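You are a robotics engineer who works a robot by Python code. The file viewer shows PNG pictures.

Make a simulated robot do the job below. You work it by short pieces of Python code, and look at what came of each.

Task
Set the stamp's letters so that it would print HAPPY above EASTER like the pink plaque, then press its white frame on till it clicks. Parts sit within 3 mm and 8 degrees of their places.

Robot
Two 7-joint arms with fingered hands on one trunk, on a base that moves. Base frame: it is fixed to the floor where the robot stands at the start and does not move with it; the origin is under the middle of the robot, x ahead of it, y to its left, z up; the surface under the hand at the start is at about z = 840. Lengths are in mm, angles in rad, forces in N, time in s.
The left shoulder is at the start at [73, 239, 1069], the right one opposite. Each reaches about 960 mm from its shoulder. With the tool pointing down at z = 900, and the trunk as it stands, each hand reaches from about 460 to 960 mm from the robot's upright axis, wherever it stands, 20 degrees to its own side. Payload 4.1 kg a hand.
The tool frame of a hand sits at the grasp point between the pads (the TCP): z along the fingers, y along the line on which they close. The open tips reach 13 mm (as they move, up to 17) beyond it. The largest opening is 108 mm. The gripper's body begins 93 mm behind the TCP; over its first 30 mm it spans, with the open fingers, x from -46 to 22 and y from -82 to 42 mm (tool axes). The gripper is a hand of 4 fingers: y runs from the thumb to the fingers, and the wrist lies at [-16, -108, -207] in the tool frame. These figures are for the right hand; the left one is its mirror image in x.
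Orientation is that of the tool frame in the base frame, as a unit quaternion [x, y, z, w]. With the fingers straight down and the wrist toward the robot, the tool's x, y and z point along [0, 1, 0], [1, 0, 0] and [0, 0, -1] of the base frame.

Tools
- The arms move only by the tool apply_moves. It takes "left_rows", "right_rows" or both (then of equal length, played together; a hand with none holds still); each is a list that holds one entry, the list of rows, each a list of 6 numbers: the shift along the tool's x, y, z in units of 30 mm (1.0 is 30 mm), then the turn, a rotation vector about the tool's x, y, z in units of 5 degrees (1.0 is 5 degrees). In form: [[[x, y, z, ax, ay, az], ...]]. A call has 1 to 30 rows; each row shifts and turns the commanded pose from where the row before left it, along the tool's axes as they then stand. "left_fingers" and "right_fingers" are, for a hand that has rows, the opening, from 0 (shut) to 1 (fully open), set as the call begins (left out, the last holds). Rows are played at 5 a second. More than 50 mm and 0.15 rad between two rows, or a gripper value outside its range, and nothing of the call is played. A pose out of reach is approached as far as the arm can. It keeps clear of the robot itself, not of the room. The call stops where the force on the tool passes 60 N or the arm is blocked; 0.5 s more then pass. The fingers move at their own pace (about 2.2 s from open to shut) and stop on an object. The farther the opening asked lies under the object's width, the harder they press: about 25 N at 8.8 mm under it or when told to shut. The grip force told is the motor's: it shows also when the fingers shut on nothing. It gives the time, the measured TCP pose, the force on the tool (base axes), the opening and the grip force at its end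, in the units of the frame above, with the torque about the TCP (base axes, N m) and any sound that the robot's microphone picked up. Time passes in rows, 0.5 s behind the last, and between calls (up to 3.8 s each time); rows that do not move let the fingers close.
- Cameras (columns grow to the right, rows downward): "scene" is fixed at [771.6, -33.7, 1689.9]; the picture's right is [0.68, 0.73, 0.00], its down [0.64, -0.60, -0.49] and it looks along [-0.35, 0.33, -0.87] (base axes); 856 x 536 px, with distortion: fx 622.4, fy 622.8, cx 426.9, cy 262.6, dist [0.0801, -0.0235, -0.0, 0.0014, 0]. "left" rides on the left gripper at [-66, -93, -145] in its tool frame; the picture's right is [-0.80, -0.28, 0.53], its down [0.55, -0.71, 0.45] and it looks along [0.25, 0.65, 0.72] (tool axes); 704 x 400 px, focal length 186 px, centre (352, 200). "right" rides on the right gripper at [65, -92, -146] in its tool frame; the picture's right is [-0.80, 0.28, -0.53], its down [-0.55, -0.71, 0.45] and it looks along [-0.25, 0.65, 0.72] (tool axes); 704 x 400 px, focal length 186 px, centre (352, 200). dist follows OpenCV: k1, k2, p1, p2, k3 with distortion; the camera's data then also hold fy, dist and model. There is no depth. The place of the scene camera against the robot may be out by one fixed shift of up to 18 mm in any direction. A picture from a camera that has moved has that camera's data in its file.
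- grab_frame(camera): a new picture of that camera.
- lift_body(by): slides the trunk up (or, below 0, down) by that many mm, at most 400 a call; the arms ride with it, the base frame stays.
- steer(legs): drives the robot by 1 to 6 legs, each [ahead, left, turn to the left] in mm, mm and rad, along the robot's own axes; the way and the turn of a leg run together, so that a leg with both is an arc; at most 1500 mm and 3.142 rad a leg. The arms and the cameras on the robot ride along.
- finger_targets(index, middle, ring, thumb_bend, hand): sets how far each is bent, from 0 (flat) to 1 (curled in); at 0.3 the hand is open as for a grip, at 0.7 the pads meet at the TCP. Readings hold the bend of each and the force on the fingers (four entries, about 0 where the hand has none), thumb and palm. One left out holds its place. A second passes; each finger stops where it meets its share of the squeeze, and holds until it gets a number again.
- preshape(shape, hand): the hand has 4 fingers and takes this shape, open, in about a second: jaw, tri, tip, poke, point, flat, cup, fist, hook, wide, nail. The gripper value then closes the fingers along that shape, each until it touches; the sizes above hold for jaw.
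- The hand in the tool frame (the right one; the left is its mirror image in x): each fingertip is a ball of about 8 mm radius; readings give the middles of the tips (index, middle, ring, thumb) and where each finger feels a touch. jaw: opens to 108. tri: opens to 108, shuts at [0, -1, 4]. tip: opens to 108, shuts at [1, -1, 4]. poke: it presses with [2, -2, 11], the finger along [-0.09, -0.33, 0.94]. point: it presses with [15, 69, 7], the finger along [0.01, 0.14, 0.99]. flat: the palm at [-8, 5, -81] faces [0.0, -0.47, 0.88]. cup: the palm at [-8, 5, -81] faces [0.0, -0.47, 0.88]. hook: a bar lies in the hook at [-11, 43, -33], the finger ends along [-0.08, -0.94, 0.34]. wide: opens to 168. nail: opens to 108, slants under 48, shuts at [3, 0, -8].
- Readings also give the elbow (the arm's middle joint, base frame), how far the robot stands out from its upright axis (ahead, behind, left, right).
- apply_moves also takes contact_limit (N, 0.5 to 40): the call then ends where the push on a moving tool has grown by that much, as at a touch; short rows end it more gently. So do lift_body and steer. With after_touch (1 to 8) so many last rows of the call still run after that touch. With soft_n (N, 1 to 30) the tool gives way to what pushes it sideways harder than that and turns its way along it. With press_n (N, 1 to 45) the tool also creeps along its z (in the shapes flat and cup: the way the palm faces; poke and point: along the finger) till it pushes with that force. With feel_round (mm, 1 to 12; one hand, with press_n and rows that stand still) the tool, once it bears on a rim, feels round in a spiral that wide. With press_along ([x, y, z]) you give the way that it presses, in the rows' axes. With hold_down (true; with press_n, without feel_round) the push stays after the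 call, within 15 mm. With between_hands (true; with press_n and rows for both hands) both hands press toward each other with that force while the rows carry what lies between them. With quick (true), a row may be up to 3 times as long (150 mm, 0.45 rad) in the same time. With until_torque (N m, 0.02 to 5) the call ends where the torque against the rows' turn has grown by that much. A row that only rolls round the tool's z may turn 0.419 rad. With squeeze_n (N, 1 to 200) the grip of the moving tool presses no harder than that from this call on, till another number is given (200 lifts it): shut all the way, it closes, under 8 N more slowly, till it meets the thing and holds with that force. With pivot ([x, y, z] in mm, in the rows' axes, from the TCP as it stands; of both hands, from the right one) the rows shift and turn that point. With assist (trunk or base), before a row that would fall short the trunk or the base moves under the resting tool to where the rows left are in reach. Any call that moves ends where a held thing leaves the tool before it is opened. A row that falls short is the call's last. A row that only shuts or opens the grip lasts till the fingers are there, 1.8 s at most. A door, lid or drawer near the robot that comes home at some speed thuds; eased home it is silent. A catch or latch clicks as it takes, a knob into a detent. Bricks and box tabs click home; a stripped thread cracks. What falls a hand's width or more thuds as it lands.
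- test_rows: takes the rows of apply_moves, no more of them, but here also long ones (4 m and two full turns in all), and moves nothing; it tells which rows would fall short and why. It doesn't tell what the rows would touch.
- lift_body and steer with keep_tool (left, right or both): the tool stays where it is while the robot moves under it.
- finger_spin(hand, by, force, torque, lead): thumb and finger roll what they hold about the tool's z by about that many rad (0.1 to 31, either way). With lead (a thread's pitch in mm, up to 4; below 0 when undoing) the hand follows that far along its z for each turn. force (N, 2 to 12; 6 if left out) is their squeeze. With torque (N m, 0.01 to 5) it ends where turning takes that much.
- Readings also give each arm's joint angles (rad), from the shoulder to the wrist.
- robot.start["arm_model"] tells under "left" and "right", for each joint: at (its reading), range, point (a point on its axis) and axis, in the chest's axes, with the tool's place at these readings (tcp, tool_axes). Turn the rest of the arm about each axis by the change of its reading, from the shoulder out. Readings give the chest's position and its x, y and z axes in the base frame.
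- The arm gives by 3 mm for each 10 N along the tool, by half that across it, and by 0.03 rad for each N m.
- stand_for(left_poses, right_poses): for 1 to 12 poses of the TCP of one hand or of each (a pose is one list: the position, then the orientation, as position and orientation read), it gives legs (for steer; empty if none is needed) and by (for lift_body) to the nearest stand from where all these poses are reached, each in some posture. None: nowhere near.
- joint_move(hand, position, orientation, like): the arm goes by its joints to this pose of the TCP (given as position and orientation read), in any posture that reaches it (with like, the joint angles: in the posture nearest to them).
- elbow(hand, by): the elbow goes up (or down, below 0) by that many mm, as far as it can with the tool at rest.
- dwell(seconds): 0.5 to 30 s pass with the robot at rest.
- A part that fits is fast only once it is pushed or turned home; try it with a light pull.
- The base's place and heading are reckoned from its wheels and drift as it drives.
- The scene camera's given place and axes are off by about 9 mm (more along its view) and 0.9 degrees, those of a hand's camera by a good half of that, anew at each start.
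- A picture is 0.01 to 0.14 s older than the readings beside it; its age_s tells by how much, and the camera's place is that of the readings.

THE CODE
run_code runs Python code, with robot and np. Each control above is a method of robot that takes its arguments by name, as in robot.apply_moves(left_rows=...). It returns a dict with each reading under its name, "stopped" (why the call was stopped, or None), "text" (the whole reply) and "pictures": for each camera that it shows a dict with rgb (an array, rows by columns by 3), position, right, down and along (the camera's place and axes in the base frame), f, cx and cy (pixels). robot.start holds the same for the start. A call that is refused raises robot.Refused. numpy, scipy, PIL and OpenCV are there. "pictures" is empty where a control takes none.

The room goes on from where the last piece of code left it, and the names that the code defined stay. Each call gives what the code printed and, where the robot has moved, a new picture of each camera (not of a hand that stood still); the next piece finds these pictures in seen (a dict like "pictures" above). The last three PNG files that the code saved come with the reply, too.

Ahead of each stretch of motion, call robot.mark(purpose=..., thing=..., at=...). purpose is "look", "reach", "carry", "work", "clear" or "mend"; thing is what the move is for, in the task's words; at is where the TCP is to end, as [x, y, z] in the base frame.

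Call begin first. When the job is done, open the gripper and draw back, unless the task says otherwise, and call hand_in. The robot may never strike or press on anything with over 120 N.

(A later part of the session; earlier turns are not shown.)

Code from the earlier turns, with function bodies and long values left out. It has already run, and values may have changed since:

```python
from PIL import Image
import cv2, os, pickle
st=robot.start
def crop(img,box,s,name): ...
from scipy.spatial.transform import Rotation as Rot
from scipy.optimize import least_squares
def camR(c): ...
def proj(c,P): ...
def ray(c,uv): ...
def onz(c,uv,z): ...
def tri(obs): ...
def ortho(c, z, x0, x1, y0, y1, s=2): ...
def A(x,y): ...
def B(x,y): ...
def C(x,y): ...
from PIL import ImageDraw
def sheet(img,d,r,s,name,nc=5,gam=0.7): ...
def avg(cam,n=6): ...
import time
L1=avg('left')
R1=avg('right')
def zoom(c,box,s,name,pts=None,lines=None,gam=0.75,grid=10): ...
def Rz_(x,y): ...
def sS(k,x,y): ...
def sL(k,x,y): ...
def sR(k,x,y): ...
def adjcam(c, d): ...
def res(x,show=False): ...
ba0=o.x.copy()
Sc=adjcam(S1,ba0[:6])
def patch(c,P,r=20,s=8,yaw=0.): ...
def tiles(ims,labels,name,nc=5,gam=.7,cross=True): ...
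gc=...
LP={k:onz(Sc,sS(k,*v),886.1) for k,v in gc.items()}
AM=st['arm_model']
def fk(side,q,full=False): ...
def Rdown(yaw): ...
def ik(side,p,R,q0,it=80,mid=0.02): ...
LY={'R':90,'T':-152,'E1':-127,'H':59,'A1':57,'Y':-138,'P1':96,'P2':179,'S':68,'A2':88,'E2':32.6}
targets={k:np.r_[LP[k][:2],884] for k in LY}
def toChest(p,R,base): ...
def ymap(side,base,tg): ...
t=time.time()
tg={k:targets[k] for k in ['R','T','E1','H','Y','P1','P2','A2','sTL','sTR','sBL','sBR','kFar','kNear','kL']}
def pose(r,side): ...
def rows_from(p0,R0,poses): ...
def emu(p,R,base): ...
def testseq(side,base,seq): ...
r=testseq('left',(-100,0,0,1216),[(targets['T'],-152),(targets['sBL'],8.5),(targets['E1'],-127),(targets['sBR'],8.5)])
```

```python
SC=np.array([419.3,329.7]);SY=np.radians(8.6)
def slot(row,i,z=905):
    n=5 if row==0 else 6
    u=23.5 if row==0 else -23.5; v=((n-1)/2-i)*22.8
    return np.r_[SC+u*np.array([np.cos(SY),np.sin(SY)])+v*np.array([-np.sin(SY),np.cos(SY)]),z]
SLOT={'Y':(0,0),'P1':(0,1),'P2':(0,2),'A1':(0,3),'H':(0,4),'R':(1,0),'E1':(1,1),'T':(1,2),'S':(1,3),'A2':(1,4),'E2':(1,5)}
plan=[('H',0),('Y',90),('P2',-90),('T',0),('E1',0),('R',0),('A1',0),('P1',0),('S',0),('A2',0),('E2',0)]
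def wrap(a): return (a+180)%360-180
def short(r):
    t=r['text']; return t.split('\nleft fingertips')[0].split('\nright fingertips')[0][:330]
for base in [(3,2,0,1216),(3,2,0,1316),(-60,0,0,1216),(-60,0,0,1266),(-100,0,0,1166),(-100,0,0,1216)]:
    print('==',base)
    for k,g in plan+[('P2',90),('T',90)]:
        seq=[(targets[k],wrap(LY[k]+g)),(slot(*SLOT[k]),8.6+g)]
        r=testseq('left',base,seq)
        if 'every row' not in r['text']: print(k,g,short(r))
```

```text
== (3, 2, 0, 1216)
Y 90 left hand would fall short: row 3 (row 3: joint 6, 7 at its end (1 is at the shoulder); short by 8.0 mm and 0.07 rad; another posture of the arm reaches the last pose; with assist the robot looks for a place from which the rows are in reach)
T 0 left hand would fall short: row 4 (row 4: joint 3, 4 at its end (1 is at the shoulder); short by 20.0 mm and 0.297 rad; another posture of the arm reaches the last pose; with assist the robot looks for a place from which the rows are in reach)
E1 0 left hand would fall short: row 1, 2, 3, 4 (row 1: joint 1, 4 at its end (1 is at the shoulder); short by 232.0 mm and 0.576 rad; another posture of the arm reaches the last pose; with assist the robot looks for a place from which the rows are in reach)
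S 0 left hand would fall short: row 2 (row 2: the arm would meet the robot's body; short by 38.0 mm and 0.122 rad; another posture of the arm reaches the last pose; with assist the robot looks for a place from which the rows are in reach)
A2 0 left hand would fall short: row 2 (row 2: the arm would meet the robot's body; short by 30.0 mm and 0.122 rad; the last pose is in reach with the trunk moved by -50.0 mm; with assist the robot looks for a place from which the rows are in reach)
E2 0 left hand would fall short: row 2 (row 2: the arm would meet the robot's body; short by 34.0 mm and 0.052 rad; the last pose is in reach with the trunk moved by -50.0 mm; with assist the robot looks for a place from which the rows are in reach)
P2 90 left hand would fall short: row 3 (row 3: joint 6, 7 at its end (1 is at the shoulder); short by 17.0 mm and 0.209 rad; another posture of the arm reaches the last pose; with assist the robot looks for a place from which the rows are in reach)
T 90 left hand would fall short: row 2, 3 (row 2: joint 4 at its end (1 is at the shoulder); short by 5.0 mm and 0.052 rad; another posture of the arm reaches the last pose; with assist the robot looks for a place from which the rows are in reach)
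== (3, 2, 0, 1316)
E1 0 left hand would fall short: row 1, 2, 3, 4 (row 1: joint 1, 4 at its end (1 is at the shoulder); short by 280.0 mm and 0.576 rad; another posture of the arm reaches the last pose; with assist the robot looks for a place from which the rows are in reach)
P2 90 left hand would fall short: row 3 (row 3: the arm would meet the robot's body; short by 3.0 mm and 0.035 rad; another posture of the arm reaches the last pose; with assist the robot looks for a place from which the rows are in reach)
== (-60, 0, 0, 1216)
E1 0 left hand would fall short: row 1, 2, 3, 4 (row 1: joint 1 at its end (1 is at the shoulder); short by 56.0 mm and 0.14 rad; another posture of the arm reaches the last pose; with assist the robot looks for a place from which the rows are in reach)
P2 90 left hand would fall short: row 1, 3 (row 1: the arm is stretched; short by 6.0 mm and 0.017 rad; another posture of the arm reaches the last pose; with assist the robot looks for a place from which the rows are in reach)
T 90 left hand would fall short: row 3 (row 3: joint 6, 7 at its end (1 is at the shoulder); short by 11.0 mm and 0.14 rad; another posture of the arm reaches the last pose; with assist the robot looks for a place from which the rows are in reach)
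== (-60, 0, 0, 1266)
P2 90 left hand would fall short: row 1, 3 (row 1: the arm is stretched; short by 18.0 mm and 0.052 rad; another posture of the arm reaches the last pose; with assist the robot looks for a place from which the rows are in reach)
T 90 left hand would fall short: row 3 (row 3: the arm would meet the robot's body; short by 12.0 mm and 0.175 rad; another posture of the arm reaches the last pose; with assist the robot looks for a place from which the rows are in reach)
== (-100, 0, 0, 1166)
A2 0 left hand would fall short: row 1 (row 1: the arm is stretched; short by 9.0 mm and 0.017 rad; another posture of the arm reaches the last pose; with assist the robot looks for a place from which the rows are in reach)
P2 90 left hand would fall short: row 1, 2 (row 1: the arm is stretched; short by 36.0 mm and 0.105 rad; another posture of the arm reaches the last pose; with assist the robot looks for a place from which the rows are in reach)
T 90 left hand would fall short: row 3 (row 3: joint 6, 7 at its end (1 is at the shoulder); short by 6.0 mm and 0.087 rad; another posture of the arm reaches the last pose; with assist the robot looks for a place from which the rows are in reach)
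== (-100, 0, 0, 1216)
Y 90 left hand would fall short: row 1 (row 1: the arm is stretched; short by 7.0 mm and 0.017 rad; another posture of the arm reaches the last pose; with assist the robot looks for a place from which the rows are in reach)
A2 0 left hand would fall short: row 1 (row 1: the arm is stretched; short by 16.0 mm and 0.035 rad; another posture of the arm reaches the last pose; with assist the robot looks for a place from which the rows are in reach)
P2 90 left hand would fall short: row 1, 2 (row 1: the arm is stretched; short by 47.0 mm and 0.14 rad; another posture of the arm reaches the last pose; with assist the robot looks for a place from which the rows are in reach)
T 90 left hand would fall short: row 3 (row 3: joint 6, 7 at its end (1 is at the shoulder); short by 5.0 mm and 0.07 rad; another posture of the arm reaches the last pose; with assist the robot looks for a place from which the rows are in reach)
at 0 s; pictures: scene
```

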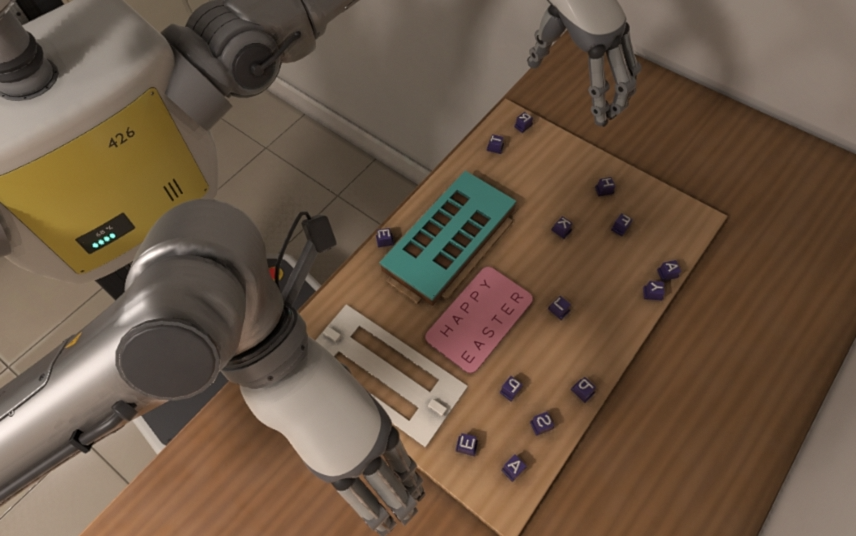

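```python
def show(r,side='left'):
    print('stopped:',r['stopped'],'t',r.get('t'))
    for k in ['position','orientation','ft_force','wrist_torque','gripper_width','grip_force','shape','bend','finger forces','fingertips','joint angles','elbow']:
        print(' ',k,r.get(side+'_'+k))
    ex=[k for k in r if not k.startswith(('left_','right_')) and k not in ('stopped','text','t','pictures','stands out','chest axes','trunk travel left (down, up)')]
    print(' ',{k:r[k] for k in ex})
robot.mark(purpose='reach',thing='letter H',at=[470,485,1104])
r=robot.steer(legs=[[-60,0,0]],keep_tool='left'); show(r)
if r['stopped'] is None:
    r=robot.lift_body(by=200,keep_tool='left'); show(r)
    r=robot.preshape(shape='tip',hand='left'); print(r['text'])
last=r
```

```text
stopped: None t 2.0
  position [470.7, 485.6, 1101.6]
  orientation [0.707, 0.707, -0.002, 0.0]
  ft_force [0.0, 0.0, -0.3]
  wrist_torque [0.04, 0.03, 0.03]
  gripper_width 107.6
  grip_force 0.1
  shape jaw
  bend [0.3, 0.3, 0.3, 0.3]
  finger forces [0.0, 0.0, 0.0, 0.0, 0.0, 0.0]
  fingertips [[-9.5, 61.2, 3.7], [10.0, 62.0, 4.0], [27.7, 62.0, -0.2], [6.8, -61.0, 1.9]]
  joint angles [0.209, 2.004, 0.138, 2.009, 1.777, -1.126, 0.578]
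  elbow [34.6, 582.8, 1238.1]
  {'robot x, y, heading': [-62.0, 1.4, 0.003], 'chest position': [-57.6, 2.8, 1067.8]}
stopped: None t 5.3
  position [468.4, 484.5, 1100.9]
  orientation [0.707, 0.707, -0.001, 0.0]
  ft_force [0.1, -0.3, -0.3]
  wrist_torque [0.0, 0.02, -0.01]
  gripper_width 107.6
  grip_force 0.1
  shape jaw
  bend [0.3, 0.3, 0.3, 0.3]
  finger forces [0.0, 0.0, 0.0, 0.0, 0.0, 0.0]
  fingertips [[-9.5, 61.2, 3.7], [10.0, 62.0, 4.0], [27.7, 62.0, -0.2], [6.8, -61.0, 1.9]]
  joint angles [-0.016, 1.573, 0.077, 2.213, 1.196, -1.11, 0.728]
  elbow [37.5, 623.1, 1270.6]
  {'robot x, y, heading': [-62.0, 1.4, 0.003], 'chest position': [-57.2, 2.2, 1264.7]}
t: 6.2
left_position: [468.7, 486.7, 1100.7]
left_orientation: [0.707, 0.707, -0.001, 0.0]
left_ft_force: [-0.2, -0.3, -0.1]
left_wrist_torque: [0.03, -0.02, 0.01]
left_gripper_width: 100.8
left_grip_force: 0.1
left_shape: tip
left_bend: [0.31, 0.91, 0.94, 0.31]
left_finger forces: [0.0, 0.0, 0.1, 0.0, 0.1, 0.0]
left_fingertips: [[-1.1, 60.2, 3.1], [10.9, -4.4, -47.1], [27.9, -6.5, -56.9], [6.8, -61.0, 1.9]]
left_joint angles: [-0.016, 1.573, 0.079, 2.213, 1.196, -1.112, 0.728]
left_elbow: [37.5, 623.1, 1270.6]
right_position: [570.1, 6.5, 1317.8]
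right_orientation: [0.707, 0.707, -0.002, 0.0]
right_ft_force: [0.7, -0.2, -0.2]
right_wrist_torque: [0.01, -0.01, -0.03]
right_gripper_width: 107.7
right_grip_force: 0.0
right_shape: jaw
right_bend: [0.3, 0.3, 0.3, 0.3]
right_finger forces: [0.0, 0.1, 0.1, 0.0, 0.0, 0.0]
right_fingertips: [[8.7, 61.6, 4.1], [-9.9, 61.7, 3.4], [-27.5, 62.1, 1.3], [-6.8, -61.2, 1.9]]
right_joint angles: [1.805, 0.695, -0.984, 1.454, -1.885, 1.712, -2.059]
right_elbow: [381.2, -319.8, 1427.6]
trunk travel left (down, up): [-775.0, 165.0]
robot x, y, heading: [-62.0, 1.4, 0.003]
stands out: [712.0, 289.0, 695.0, 393.0]
chest position: [-57.1, 2.2, 1264.7]
chest axes: [[1.0, -0.0002, -0.0036], [0.0002, 1.0, -0.0019], [0.0036, 0.0019, 1.0]]
at 6 s; pictures: scene, right, left
```

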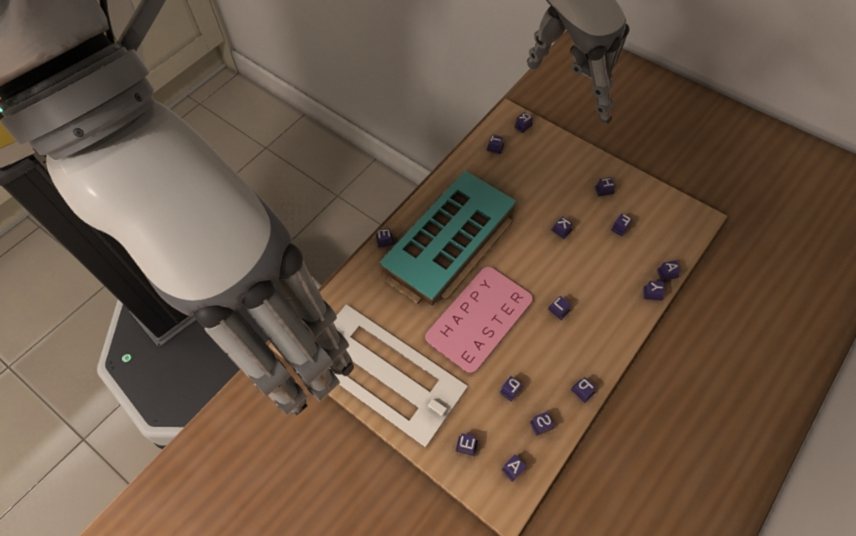

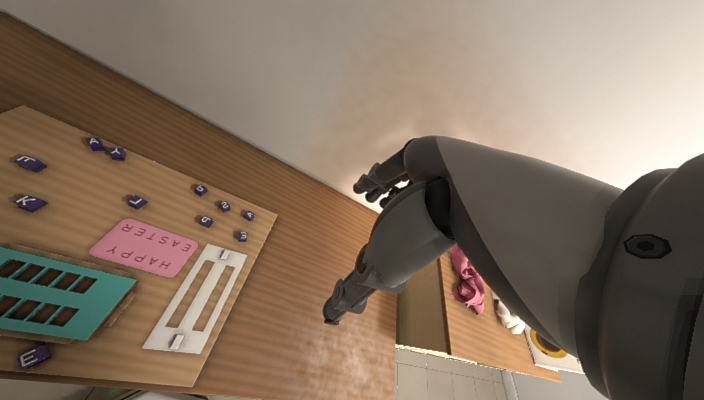

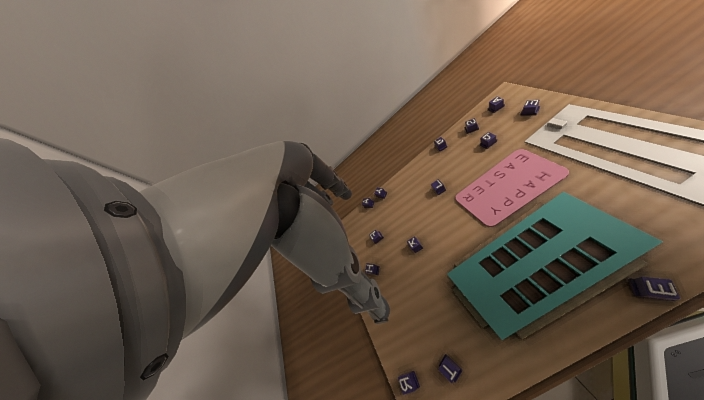

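```python
np.set_printoptions(suppress=True,precision=3,linewidth=170)
for rr,pic in [(st,st['pictures']),(last,seen)]:
    for side in ['left','right']:
        p,R=pose(rr,side); c=pic[side]
        ch=np.array(rr['chest position']);Rch=np.array(rr['chest axes']).T
        t,Rt=fk(side,rr[side+'_joint angles'])
        print(side,c['position'],'cam in tool',R.T@(c['position']-p),'| by fk',(Rch@Rt).T@(c['position']-ch-Rch@t)); print((camR(c)@R).ravel(), c['right'],c['down'],c['along'])
for i in range(3):
    c=robot.grab_frame(camera='left')['pictures']['left']; print(c['position'],c['right'],c['along'],c['age_s'])
S2=avg('scene');L2=avg('left');R2=avg('right')
zoom(L2,(250,110,430,340),5,'a.png',pts=[proj(L2,pose(last,'left')[0]+pose(last,'left')[1]@np.array(t)) for t in last['left_fingertips']])
zoom(S2,(510,0,650,130),8,'b.png',pts=[proj(Sc,pose(last,'left')[0]+pose(last,'left')[1]@np.array(t)) for t in last['left_fingertips']])
zoom(R2,(0,100,300,400),4,'c.png')
```

```text
left [ 378.9  418.  1247.3] cam in tool [ -67.303  -91.003 -143.476] | by fk [ -65.178  -86.436 -143.36 ]
[-0.797 -0.283  0.533  0.55  -0.705  0.448  0.249  0.65   0.718] [-0.284 -0.798 -0.531] [-0.706  0.549 -0.448] [ 0.649  0.248 -0.719]
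right [ 539.2   72.4 1266.1] cam in tool [  66.283  -90.517 -147.433] | by fk [  68.563  -85.668 -146.56 ]
[-0.798  0.282 -0.532 -0.549 -0.704  0.451 -0.248  0.652  0.717] [ 0.283 -0.797  0.534] [-0.705 -0.55  -0.447] [ 0.65  -0.25  -0.718]
left [ 377.7  419.9 1246.5] cam in tool [ -67.006  -91.206 -145.577] | by fk [ -63.892  -87.377 -141.812]
[-0.798 -0.282  0.533  0.548 -0.707  0.446  0.251  0.648  0.719] [-0.283 -0.798 -0.531] [-0.708  0.548 -0.446] [ 0.647  0.25  -0.72 ]
right [ 477.8   72.2 1465.9] cam in tool [  65.281  -92.719 -148.024] | by fk [  68.691  -86.666 -145.272]
[-0.798  0.283 -0.532 -0.549 -0.705  0.448 -0.249  0.65   0.718] [ 0.284 -0.796  0.534] [-0.706 -0.551 -0.445] [ 0.648 -0.251 -0.719]
[ 377.7  419.9 1246.6] [-0.283 -0.798 -0.531] [ 0.647  0.25  -0.72 ] 0.041
[ 377.7  419.9 1246.6] [-0.283 -0.798 -0.531] [ 0.647  0.25  -0.72 ] 0.022
[ 377.7  419.9 1246.6] [-0.283 -0.798 -0.531] [ 0.647  0.25  -0.72 ] 0.035
at 10 s; pictures: a.png, b.png, c.png
```

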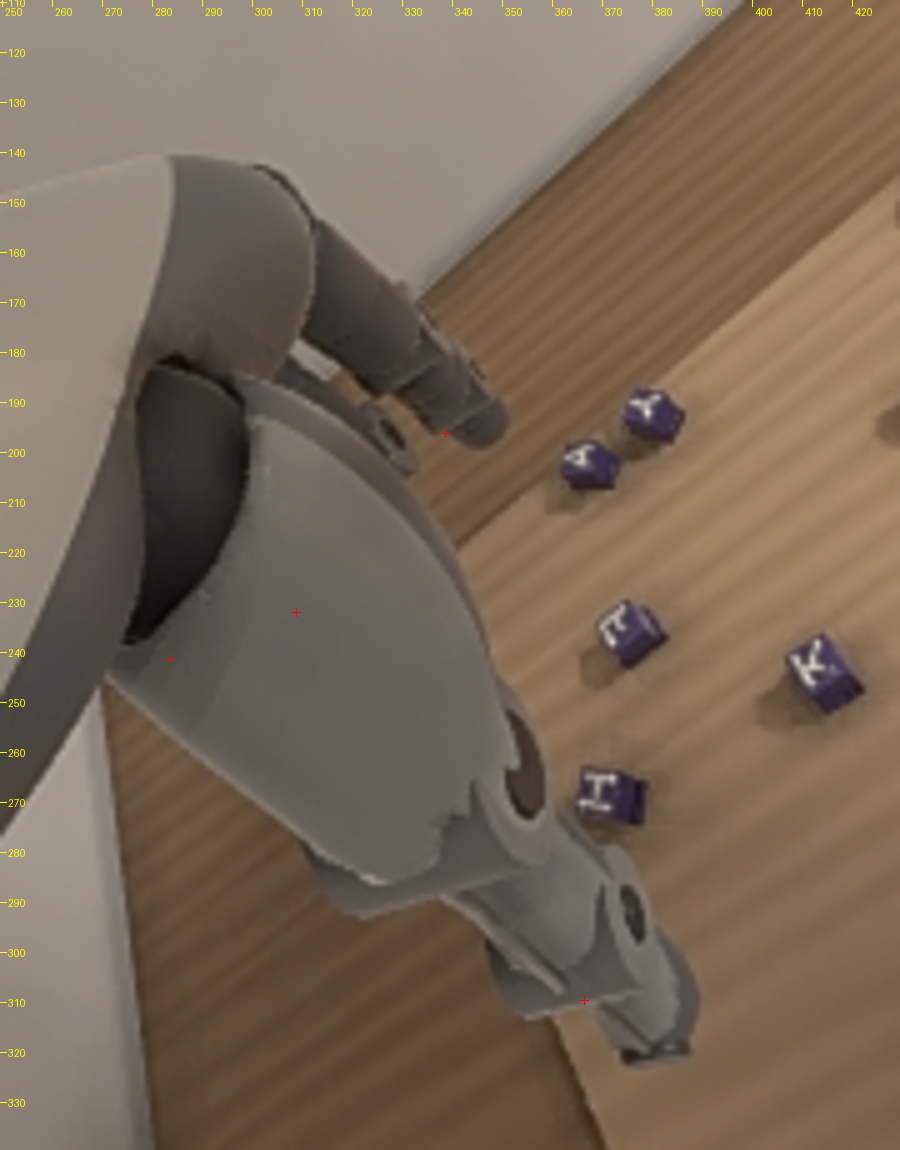

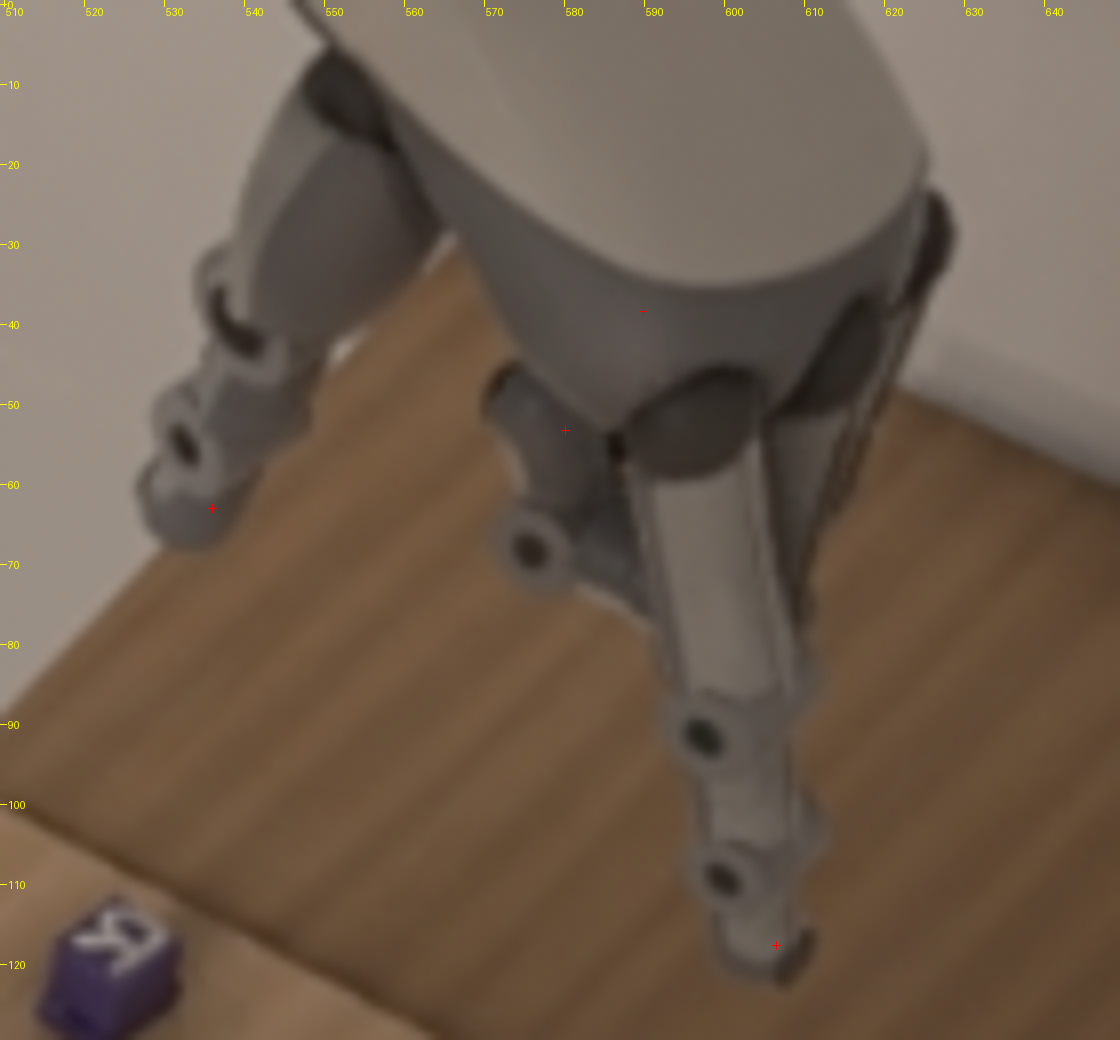

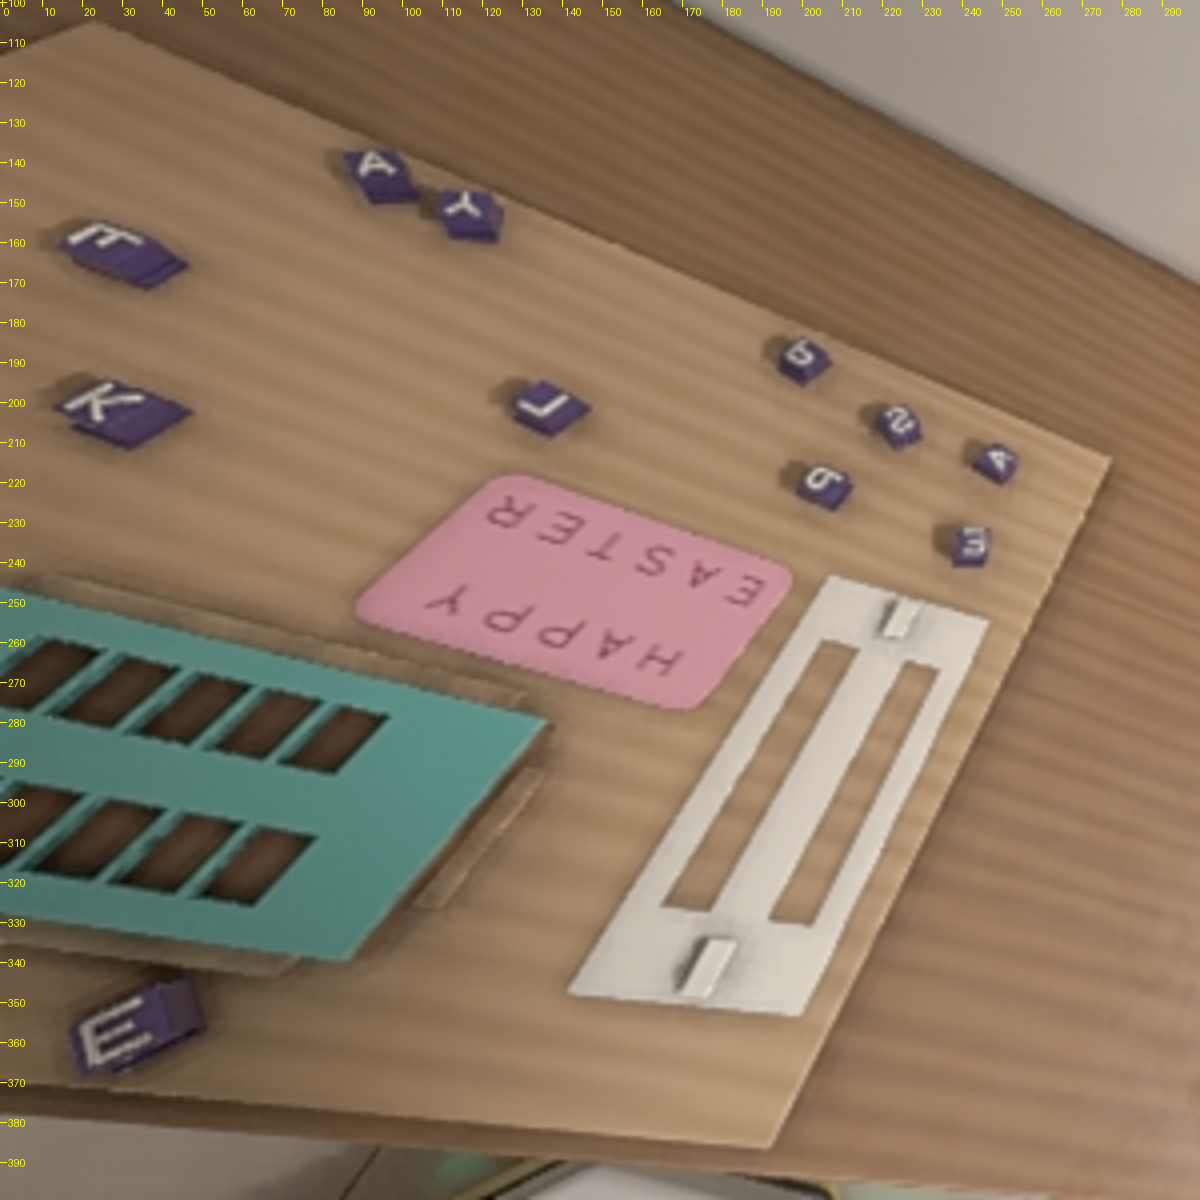

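```python
from scipy.ndimage import map_coordinates, gaussian_filter, gaussian_filter1d, spline_filter
def R2d(a): return np.array([[np.cos(a),-np.sin(a),0],[np.sin(a),np.cos(a),0],[0,0,1.]])
def rect(u0,u1,v0,v1,hole):
    # segments (p0,p1,outward normal of the material)
    s=-1 if hole else 1
    return [((u0,v0),(u0,v1),(-s,0),hole),((u1,v0),(u1,v1),(s,0),hole),((u0,v0),(u1,v0),(0,-s),hole),((u0,v1),(u1,v1),(0,s),hole)]
def stamp_segs(d):
    L,W,pit,pw,pl,ro=d; S=rect(-W/2,W/2,-L/2,L/2,False)
    for n,u in ((5,ro),(6,-ro)):
        for i in range(n):
            v=((n-1)/2-i)*pit; S+=rect(u-pl/2,u+pl/2,v-pw/2,v+pw/2,True)
    return S
def frame_segs(d):
    L,W,wl,ww,ro=d; S=rect(-W/2,W/2,-L/2,L/2,False)
    for u in (ro,-ro): S+=rect(u-ww/2,u+ww/2,-wl/2,wl/2,True)
    return S
def coef(c):
    if '_sp' not in c: c['_sp']=[spline_filter(c['rgb'][...,k].astype(float),3) for k in range(3)]
    return c['_sp']
def samp(c,uv):
    return np.stack([map_coordinates(s,[uv[...,1],uv[...,0]],order=3,prefilter=False,mode='nearest') for s in coef(c)],-1)
def is_teal(x): return (x[...,1]>x[...,0]*1.25)&(x[...,1]>x[...,2]*.93)&(x[...,1]>35)
def is_wood(x): return (x[...,0]>x[...,1]*1.13)&(x[...,1]>x[...,2]*1.1)
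def is_white(x): return (x[...,2]>x[...,0]*.76)&(x[...,1]>x[...,0]*.85)&(x[...,0]>80)&(x[...,0]>x[...,2])
def find_edges(c,segs,R,t,kind,rng=2.0,step=1.5,allsides=False):
    out=[]; H,W=c['rgb'].shape[:2]; ts=np.arange(-rng-1.5,rng+1.501,.25)
    for j,(a,b,n,hole) in enumerate(segs):
        a3=R@np.r_[a,0]+t;b3=R@np.r_[b,0]+t;n3=R@np.r_[n,0]
        facing=(c['position']-(a3+b3)/2)@n3>0
        if facing and hole and not allsides: continue
        if facing and kind=='f' and not allsides: continue
        if min((a3-c['position'])@c['along'],(b3-c['position'])@c['along'])<20: continue
        ua,ub=proj(c,a3),proj(c,b3); ln=np.linalg.norm(ub-ua)
        if ln<5: continue
        m=int(min(ln/step,80)); f=(np.arange(m)+.5)/m; f=f[(f*ln>2.)&((1-f)*ln>2.)]
        if len(f)==0: continue
        P=a3+f[:,None]*(b3-a3); uv=proj(c,P)
        d=proj(c,P+(b3-a3)*1e-3)-uv; d/=np.linalg.norm(d,axis=1,keepdims=True); nn=np.c_[-d[:,1],d[:,0]]
        nn*=np.sign(((proj(c,P+n3*.1)-uv)*nn).sum(1))[:,None]
        pr=samp(c,uv[:,None]+ts[None,:,None]*nn[:,None])
        sig=pr[...,1] if kind=='s' and hole else (pr[...,1]-pr[...,0]*.8 if kind=='s' else pr[...,2])
        g=-gaussian_filter1d(sig,1.0,axis=1,order=1)*4
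        for i in range(len(f)):
            if not(4<uv[i,0]<W-5 and 4<uv[i,1]<H-5): continue
            k=6+np.argmax(g[i,6:-6])
            if k<=6 or k>=len(ts)-7 or g[i,k]<6: continue
            ins=pr[i,k-4];outs=pr[i,k+6]
            if kind=='s' and not(is_teal(ins) and outs[0]>outs[2]*1.05 and outs[0]>outs[1]): continue
            if kind=='f' and not(is_white(ins) and (is_wood(outs) or is_teal(outs))): continue
            off=ts[k]+.25*.5*(g[i,k-1]-g[i,k+1])/(g[i,k-1]-2*g[i,k]+g[i,k+1])
            out.append((j,f[i],*(uv[i]+off*nn[i]),*nn[i]))
    return np.array(out).reshape(-1,6)
def edge_res(c,segs,R,t,E):
    if len(E)==0: return np.zeros(0)
    a=np.array([s[0] for s in segs]);b=np.array([s[1] for s in segs]); j=E[:,0].astype(int)
    P=np.c_[a[j]+E[:,1:2]*(b[j]-a[j]),np.zeros(len(j))]@R.T+t
    return ((proj(c,P)-E[:,2:4])*E[:,4:6]).sum(1)
G=dict(sp=np.array([419.3,329.7,889.3,np.radians(8.7)]),sd=np.array([213,97,22.8,20.8,25.7,24.]),
       fp=np.array([506.6,116.2,867.3,np.radians(100.8)]),fd=np.array([213,98,138.5,20.6,23.5]),
       S=ba0[:6].copy(),L=ba0[6:12].copy(),R=ba0[12:18].copy(),odo=np.zeros(3))
VIEWS=[dict(c=S2,k='S',d=np.zeros(6)),dict(c=L1,k='L',d=np.zeros(6),old=1),dict(c=R1,k='R',d=np.zeros(6),old=1),dict(c=L2,k='L',d=np.zeros(6)),dict(c=R2,k='R',d=np.zeros(6))]
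def vcam(v,g=None,d=None):
    g=g or G; coef(v['c']); c=adjcam(v['c'],g[v['k']]+(v['d'] if d is None else d))
    if v.get('old'):
        Rz=R2d(g['odo'][2]); c['position']=Rz@c['position']+np.r_[g['odo'][:2],0]
        for a in ('right','down','along'): c[a]=Rz@c[a]
    return c
def objs(g): return {'s':(stamp_segs(g['sd']),R2d(g['sp'][3]),g['sp'][:3]),'f':(frame_segs(g['fd']),R2d(g['fp'][3]),g['fp'][:3])}
def remeasure(v,rng=2.):
    c=vcam(v); v['E']={k:find_edges(c,*o,k,rng) for k,o in objs(G).items()}
def drawfit(c,box,s,name,ob=None,E=None):
    ls=[]
    for k,(segs,R,t) in (ob or objs(G)).items():
        for a,b,n,h in segs: ls.append(proj(c,np.array([np.r_[a,0],np.r_[(np.array(a)+b)/2,0],np.r_[b,0]])@R.T+t))
    return zoom(c,box,s,name,lines=ls,grid=50)
def BA(views,fixed=(),verbose=True):
    keys=[k for k in G if k not in fixed]; sc={'sp':[1,1,1,.005],'fp':[1,1,1,.005],'odo':[1,1,.002]}
    for k in 'SLR': sc[k]=[1,1,1,.003,.003,.003]
    hv=[v for v in views if v['k']!='S']
    x0=np.concatenate([G[k] for k in keys]+[v['d'] for v in hv]); xs=np.concatenate([sc.get(k,np.ones(len(G[k]))) for k in keys]+[sc['S'] for v in hv])
    def un(x):
        g=dict(G);i=0
        for k in keys: g[k]=x[i:i+len(G[k])];i+=len(G[k])
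        return g,{id(v):x[i+6*j:i+6*j+6] for j,v in enumerate(hv)}
    def f(x):
        g,ds=un(x); ob=objs(g); r=[]
        for v in views:
            c=vcam(v,g,ds.get(id(v),np.zeros(6)))
            for k,E in v['E'].items():
                e=edge_res(c,*ob[k],E)/.25; r.append(np.sign(e)*np.sqrt(np.log1p(e*e))*.4)
            for P,uv,sg in v.get('tips',[]):
                c0=v['c']; r.append((proj(adjcam(c0,g[v['k']]),P)-uv)/sg)
        for v in hv: r.append(ds[id(v)]/[.8,.8,.8,.002,.002,.002])
        r+=[g['S']/[8,8,12,.011,.011,.011],g['L']/[4,4,4,.006,.006,.006],g['R']/[4,4,4,.006,.006,.006],g['odo']/[2,2,.003]]
        return np.concatenate(r)
    o=least_squares(f,x0,x_scale=xs,max_nfev=25); g,ds=un(o.x); G.update({k:g[k].copy() for k in keys})
    for v in hv: v['d']=ds[id(v)].copy()
    sd=np.sqrt(np.diag(np.linalg.pinv(o.jac.T@o.jac))); gs,_=un(sd)
    if verbose:
        for k in keys: print(k,G[k].round(4).tolist(),'+-',gs[k].round(4).tolist())
        ob=objs(G)
        for v in views: print(v['k'],v['d'][:3].round(2),(v['d'][3:]*1000).round(1),{k:(len(E),round(float(np.median(np.abs(edge_res(vcam(v),*ob[k],E)))),3) if len(E) else 0) for k,E in v['E'].items()})
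t=time.time()
for it,rng in enumerate([3,2,1.5]):
    for v in VIEWS: remeasure(v,rng)
    BA(VIEWS,verbose=it==2)
print(time.time()-t)
drawfit(vcam(VIEWS[0]),(310,160,530,450),5,'a.png');drawfit(vcam(VIEWS[3]),(430,90,704,350),5,'b.png');drawfit(vcam(VIEWS[4]),(0,230,260,360),5,'c.png')
```

```text
sp [416.3294, 331.9986, 880.9053, 0.1498] +- [3.0014, 2.9904, 3.9515, 0.004]
sd [217.0095, 100.31, 23.7797, 19.6131, 25.8169, 23.7182] +- [1.3862, 0.6314, 0.153, 0.2414, 0.3125, 0.195]
fp [506.8255, 114.3738, 859.1472, 1.7626] +- [3.0535, 2.9945, 4.0028, 0.004]
fd [215.9079, 100.0572, 140.4968, 21.7457, 23.914] +- [1.362, 0.6562, 1.2115, 0.3255, 0.1621]
S [-5.332, 3.7123, 2.2476, 0.0079, -0.0052, 0.0119] +- [4.3424, 4.1265, 4.3628, 0.0035, 0.0038, 0.0038]
L [-7.8703, 0.7437, -2.0887, -0.0011, -0.0043, -0.0009] +- [2.9598, 3.1657, 2.8975, 0.0027, 0.0028, 0.0033]
R [1.2864, 4.6293, 4.5579, -0.0008, -0.0004, -0.0052] +- [3.0418, 2.9622, 2.889, 0.0039, 0.0038, 0.0039]
odo [-1.0317, 0.5258, 0.0014] +- [1.0536, 1.0579, 0.0016]
S [0. 0. 0.] [0. 0. 0.] {'s': (361, 0.106), 'f': (218, 0.031)}
L [-0.48  0.3  -0.02] [-0.6 -1.1 -0.1] {'s': (423, 0.063), 'f': (239, 0.113)}
R [ 0.43  0.23 -0.05] [-0.8  0.6 -0.6] {'s': (4, 0.068), 'f': (259, 0.059)}
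L [ 0.16 -0.28 -0.07] [0.4 0.6 0. ] {'s': (451, 0.077), 'f': (240, 0.105)}
R [-0.38 -0.05  0.24] [ 0.7 -0.6 -0. ] {'s': (287, 0.109), 'f': (303, 0.09)}
23.444697856903076
at 10 s; pictures: a.png, b.png, c.png
```

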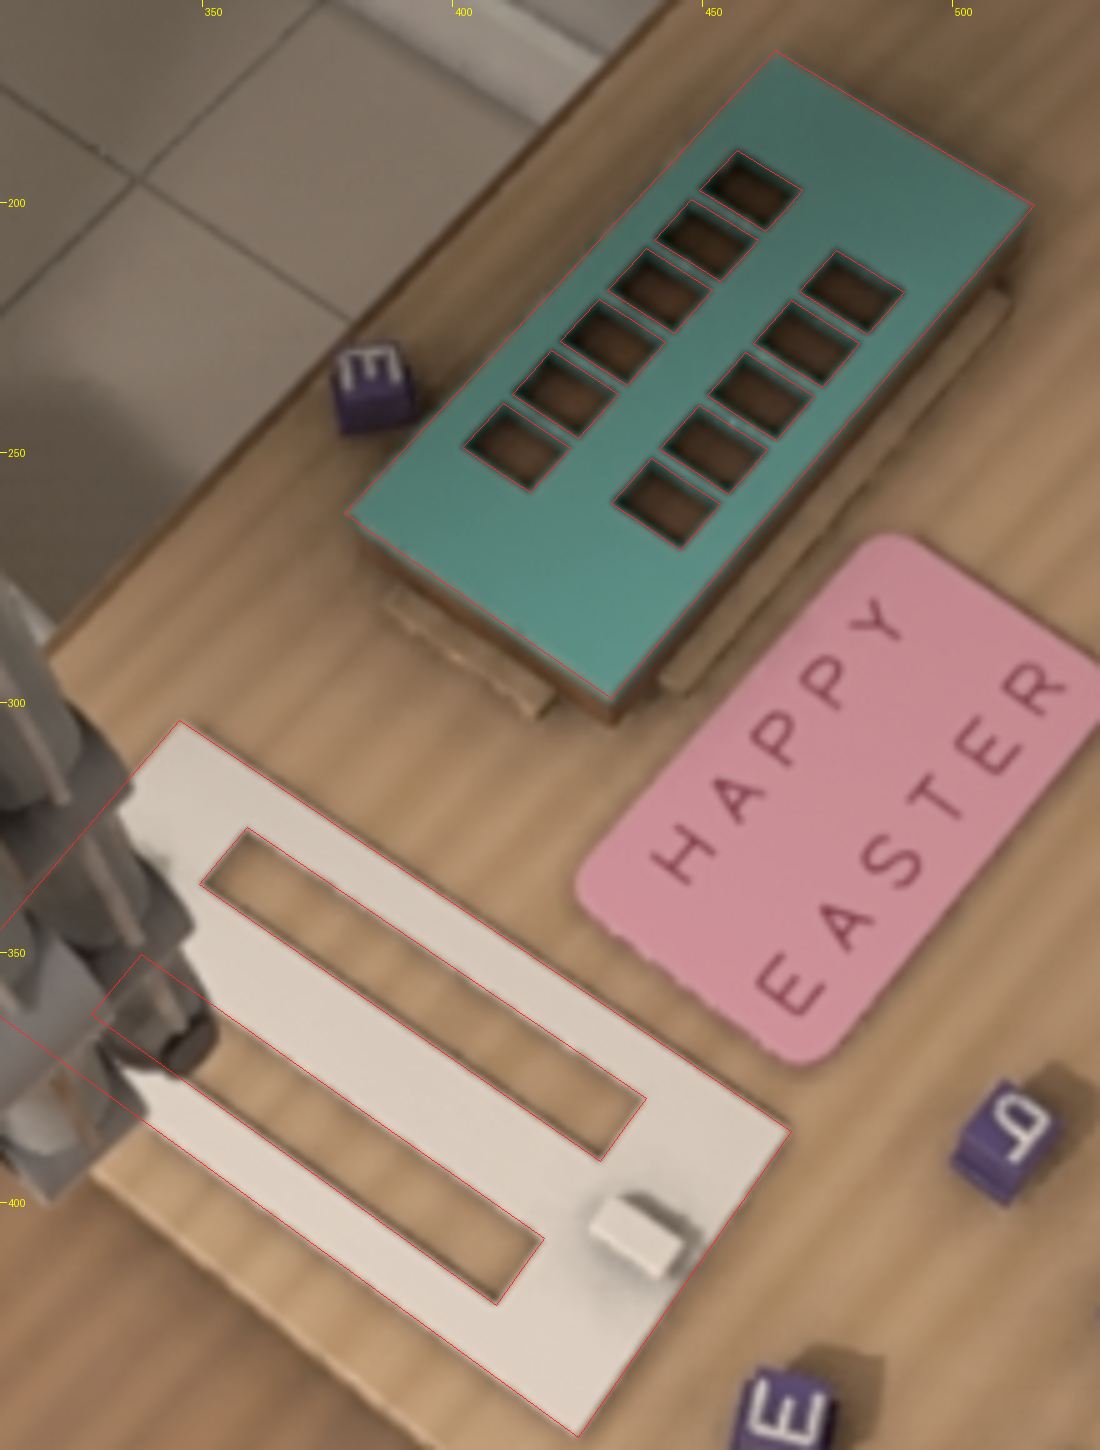

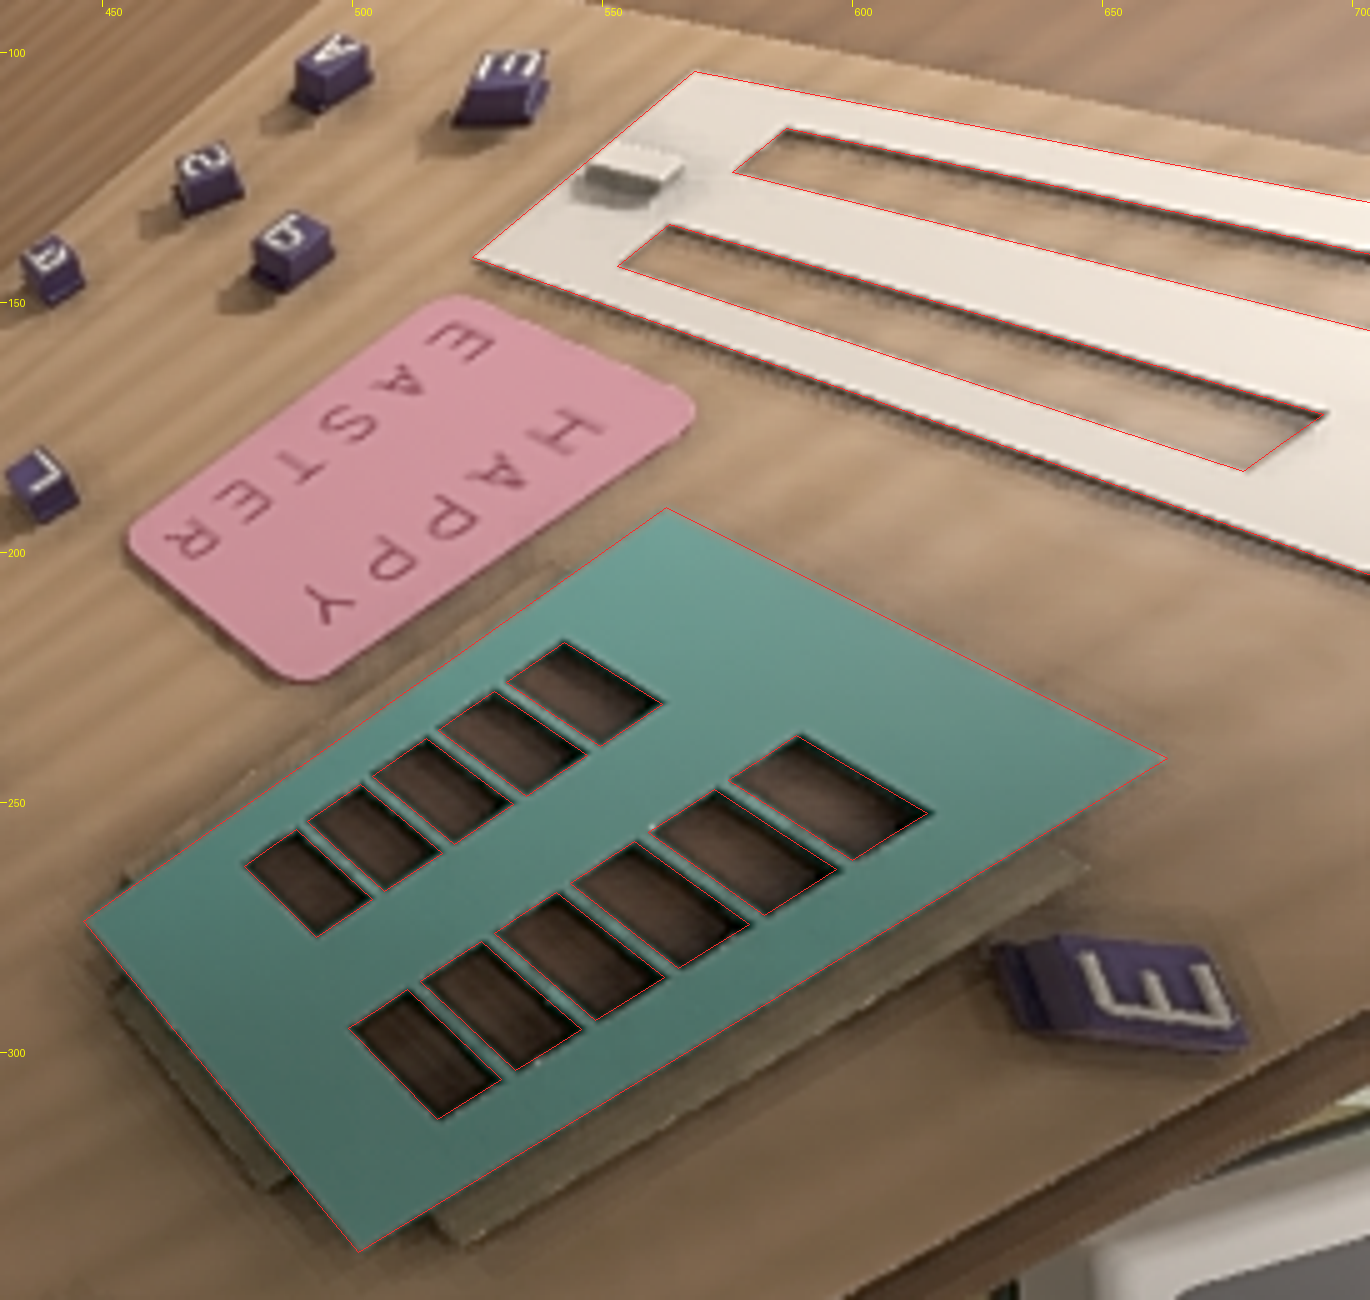

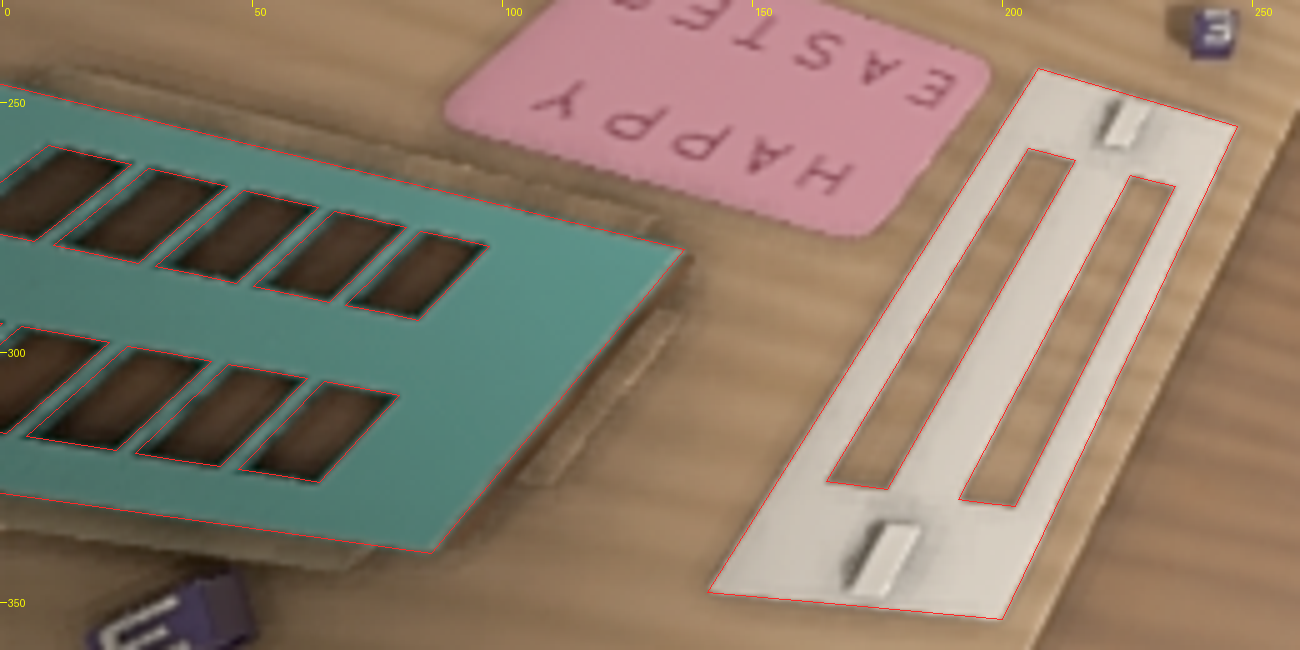

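```python
GL={'H':[[(-1,-1),(-1,1)],[(1,-1),(1,1)],[(-1,0),(1,0)]],
'A':[[(-1,-1),(0,1),(1,-1)],[(-.65,-.3),(.65,-.3)]],
'P':[[(-1,-1),(-1,1),(.3,1),(.8,.85),(1,.5),(.8,.1),(.3,-.05),(-1,-.05)]],
'R':[[(-1,-1),(-1,1),(.3,1),(.8,.85),(1,.5),(.8,.1),(.3,-.05),(-1,-.05)],[(0,-.05),(1,-1)]],
'Y':[[(-1,1),(0,0),(1,1)],[(0,0),(0,-1)]],
'E':[[(1,1),(-1,1),(-1,-1),(1,-1)],[(-1,0),(.6,0)]],
'F':[[(1,1),(-1,1),(-1,-1)],[(-1,0),(.6,0)]],
'L':[[(-1,1),(-1,-1),(1,-1)]],
'K':[[(-1,1),(-1,-1)],[(1,1),(-1,-.2)],[(-.4,.15),(1,-1)]],
'T':[[(-1,1),(1,1)],[(0,1),(0,-1)]],
'S':[[(1,.7),(.45,1),(-.45,1),(-1,.6),(-.7,.2),(.7,-.2),(1,-.6),(.45,-1),(-.45,-1),(-1,-.7)]]}
# letter frame: u = up, v = left, w = out of the face, origin at the face's middle. mirrored glyph: v = +gx
LD=np.array([10.,9.5,22.,12.5,4.,5.5,7.,0.3]) # bu,bv,h,fu,fh,gw,gh,gz
def lpts(ld,M):
    # M rows: kind(0 body,1 flange,2 glyph), a,b,c in -1..1
    bu,bv,h,fu,fh,gw,gh,gz=ld; k=M[:,0];a,b,c=M[:,1],M[:,2],M[:,3]
    u=np.where(k==0,a*bu,np.where(k==1,a*fu,a*gh)); v=np.where(k==2,b*gw,b*bv)
    w=np.where(k==0,(c-1)/2*h,np.where(k==1,-h+(c+1)/2*fh,gz))
    return np.c_[u,v,w]
CORN=np.array([[a,b,c] for a in(-1,1) for b in(-1,1) for c in(-1,1)],float)
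def hull_of(c,R,t,k,ld):
    return cv2.convexHull(proj(c,lpts(ld,np.c_[np.full(8,k),CORN])@R.T+t).astype(np.float32))
def letter_segs(c,R,t,ch,ld):
    S=[];cl=R.T@(c['position']-t)
    for k in (0,1):
        lo,hi=lpts(ld,np.array([[k,-1,-1,-1],[k,1,1,1.]]))
        vis={(i,1):cl[i]>hi[i] for i in range(3)};vis.update({(i,-1):cl[i]<lo[i] for i in range(3)})
        for ax in range(3):
            i,j=[q for q in range(3) if q!=ax]
            for si in(-1,1):
                for sj in(-1,1):
                    if vis[i,si]!=vis[j,sj]:
                        a=np.zeros(4);a[0]=k;a[1+i]=si;a[1+j]=sj;b=a.copy();a[1+ax]=-1;b[1+ax]=1
                        if k==0 and a[3]==-1 and b[3]==-1: continue
                        S.append((a,b))
    for pl in GL[ch]:
        for p,q in zip(pl[:-1],pl[1:]): S.append((np.array([2,p[1],p[0],0.]),np.array([2,q[1],q[0],0.])))
    return S
def purp(x): return x[...,2]-x[...,1]
def letter_edges(c,R,t,ch,ld,rng=1.5,excl=()):
    out=[];H,W=c['rgb'].shape[:2];ts=np.arange(-rng-1.5,rng+1.501,.25)
    if (t-c['position'])@c['along']<40: return np.zeros((0,8))
    hs=[hull_of(c,R,t,k,ld) for k in(0,1)]
    for a,b in letter_segs(c,R,t,ch,ld):
        k=int(a[0]); ua,ub=proj(c,lpts(ld,np.array([a,b]))@R.T+t); ln=np.linalg.norm(ub-ua)
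        m=max(int(ln),1); f=(np.arange(m)+.5)/m; tr=1.3 if ch!='S' or k<2 else 0; f=f[(f*ln>tr)&((1-f)*ln>tr)]
        if len(f)==0: continue
        M=a+f[:,None]*(b-a); uv=proj(c,lpts(ld,M)@R.T+t); d=(ub-ua)/ln; n=np.array([-d[1],d[0]])
        if k<2 and n@(uv[0]-hs[k][:,0].mean(0))<0: n=-n
        pr=samp(c,uv[:,None]+ts[None,:,None]*n)
        if k<2: g=-gaussian_filter1d(purp(pr),1.5,axis=1,order=1)*4
        else: g=gaussian_filter1d(pr[...,1],2.0,axis=1)
        for i in range(len(f)):
            if not(3<uv[i,0]<W-4 and 3<uv[i,1]<H-4): continue
            pt=(float(uv[i,0]),float(uv[i,1]))
            if any(cv2.pointPolygonTest(e,pt,True)>-1.5 for e in excl): continue
            if k<2 and cv2.pointPolygonTest(hs[1-k],pt,True)>(.2 if k==0 else -.5): continue
            j=6+np.argmax(g[i,6:-6])
            if j<=6 or j>=len(ts)-7: continue
            if k<2:
                if g[i,j]<5 or purp(pr[i,j-5])<5 or not(is_wood(pr[i,j+6]) or is_teal(pr[i,j+6])): continue
            else:
                if g[i,j]-max(g[i,j-6],g[i,j+6])<12 or max(purp(pr[i,j-6]),purp(pr[i,j+6]))<0: continue
            off=ts[j]+.125*(g[i,j-1]-g[i,j+1])/(g[i,j-1]-2*g[i,j]+g[i,j+1])
            out.append((*M[i],*(uv[i]+off*n),*n))
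    return np.array(out).reshape(-1,8)
def lres(c,R,t,ld,E): return ((proj(c,lpts(ld,E[:,:4])@R.T+t)-E[:,4:6])*E[:,6:8]).sum(1)
def rob(e,s=.3): e=e/s; return np.sign(e)*np.sqrt(np.log1p(e*e))
def fit_letter(c,x,z,ch,ld=None,rngs=(2.5,1.5,1.),excl=()):
    ld=LD if ld is None else ld; x=np.array(x,float)
    for rng in rngs:
        E=letter_edges(c,R2d(x[2]),np.r_[x[:2],z],ch,ld,rng,excl)
        if len(E)<12: return x,E,9
        o=least_squares(lambda y:rob(lres(c,R2d(y[2]),np.r_[y[:2],z],ld,E),.25*rng+.1),x,x_scale=[1,1,.1]);x=o.x
    return x,E,np.median(np.abs(lres(c,R2d(x[2]),np.r_[x[:2],z],ld,E)))
def drawletter(c,R,t,ch,ld=None,r=20,s=8,E=None,label=''):
    ld=LD if ld is None else ld
    u,v=proj(c,t+R@[0,0,-ld[2]/2]).round().astype(int)
    im=zoom(c,(u-r,v-r,u+r,v+r),s,None,lines=[proj(c,lpts(ld,np.array([a,b]))@R.T+t) for a,b in letter_segs(c,R,t,ch,ld)],grid=0)
    d=ImageDraw.Draw(im); d.text((3,3),label,fill=(255,255,0))
    if E is not None:
        for e in E: x,y=(e[4]-u+r+.5)*s,(e[5]-v+r+.5)*s; d.ellipse([x-1,y-1,x+1,y+1],fill=(0,255,0))
    return im
def montage(ims,name,nc=5):
    W,H=ims[0].size; out=Image.new('RGB',(nc*W,-(-len(ims)//nc)*H))
    for i,im in enumerate(ims): out.paste(im,((i%nc)*W,(i//nc)*H))
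    out.save(name)
LY.update({'K':183,'F':100,'L':0})
ZL=878.; cS=vcam(VIEWS[0])
LX={k:np.r_[onz(cS,sS(k,*gc[k]),ZL)[:2],np.radians(LY[k])] for k in gc}
ims=[]
for k in LX:
    LX[k],E,md=fit_letter(cS,LX[k],ZL,k[0]); ims.append(drawletter(cS,R2d(LX[k][2]),np.r_[LX[k][:2],ZL],k[0],E=E,r=16,s=10,label=f'{k} {len(E)} {md:.2f}'))
montage(ims,'a.png')
```

```text
at 10 s; pictures: a.png
```

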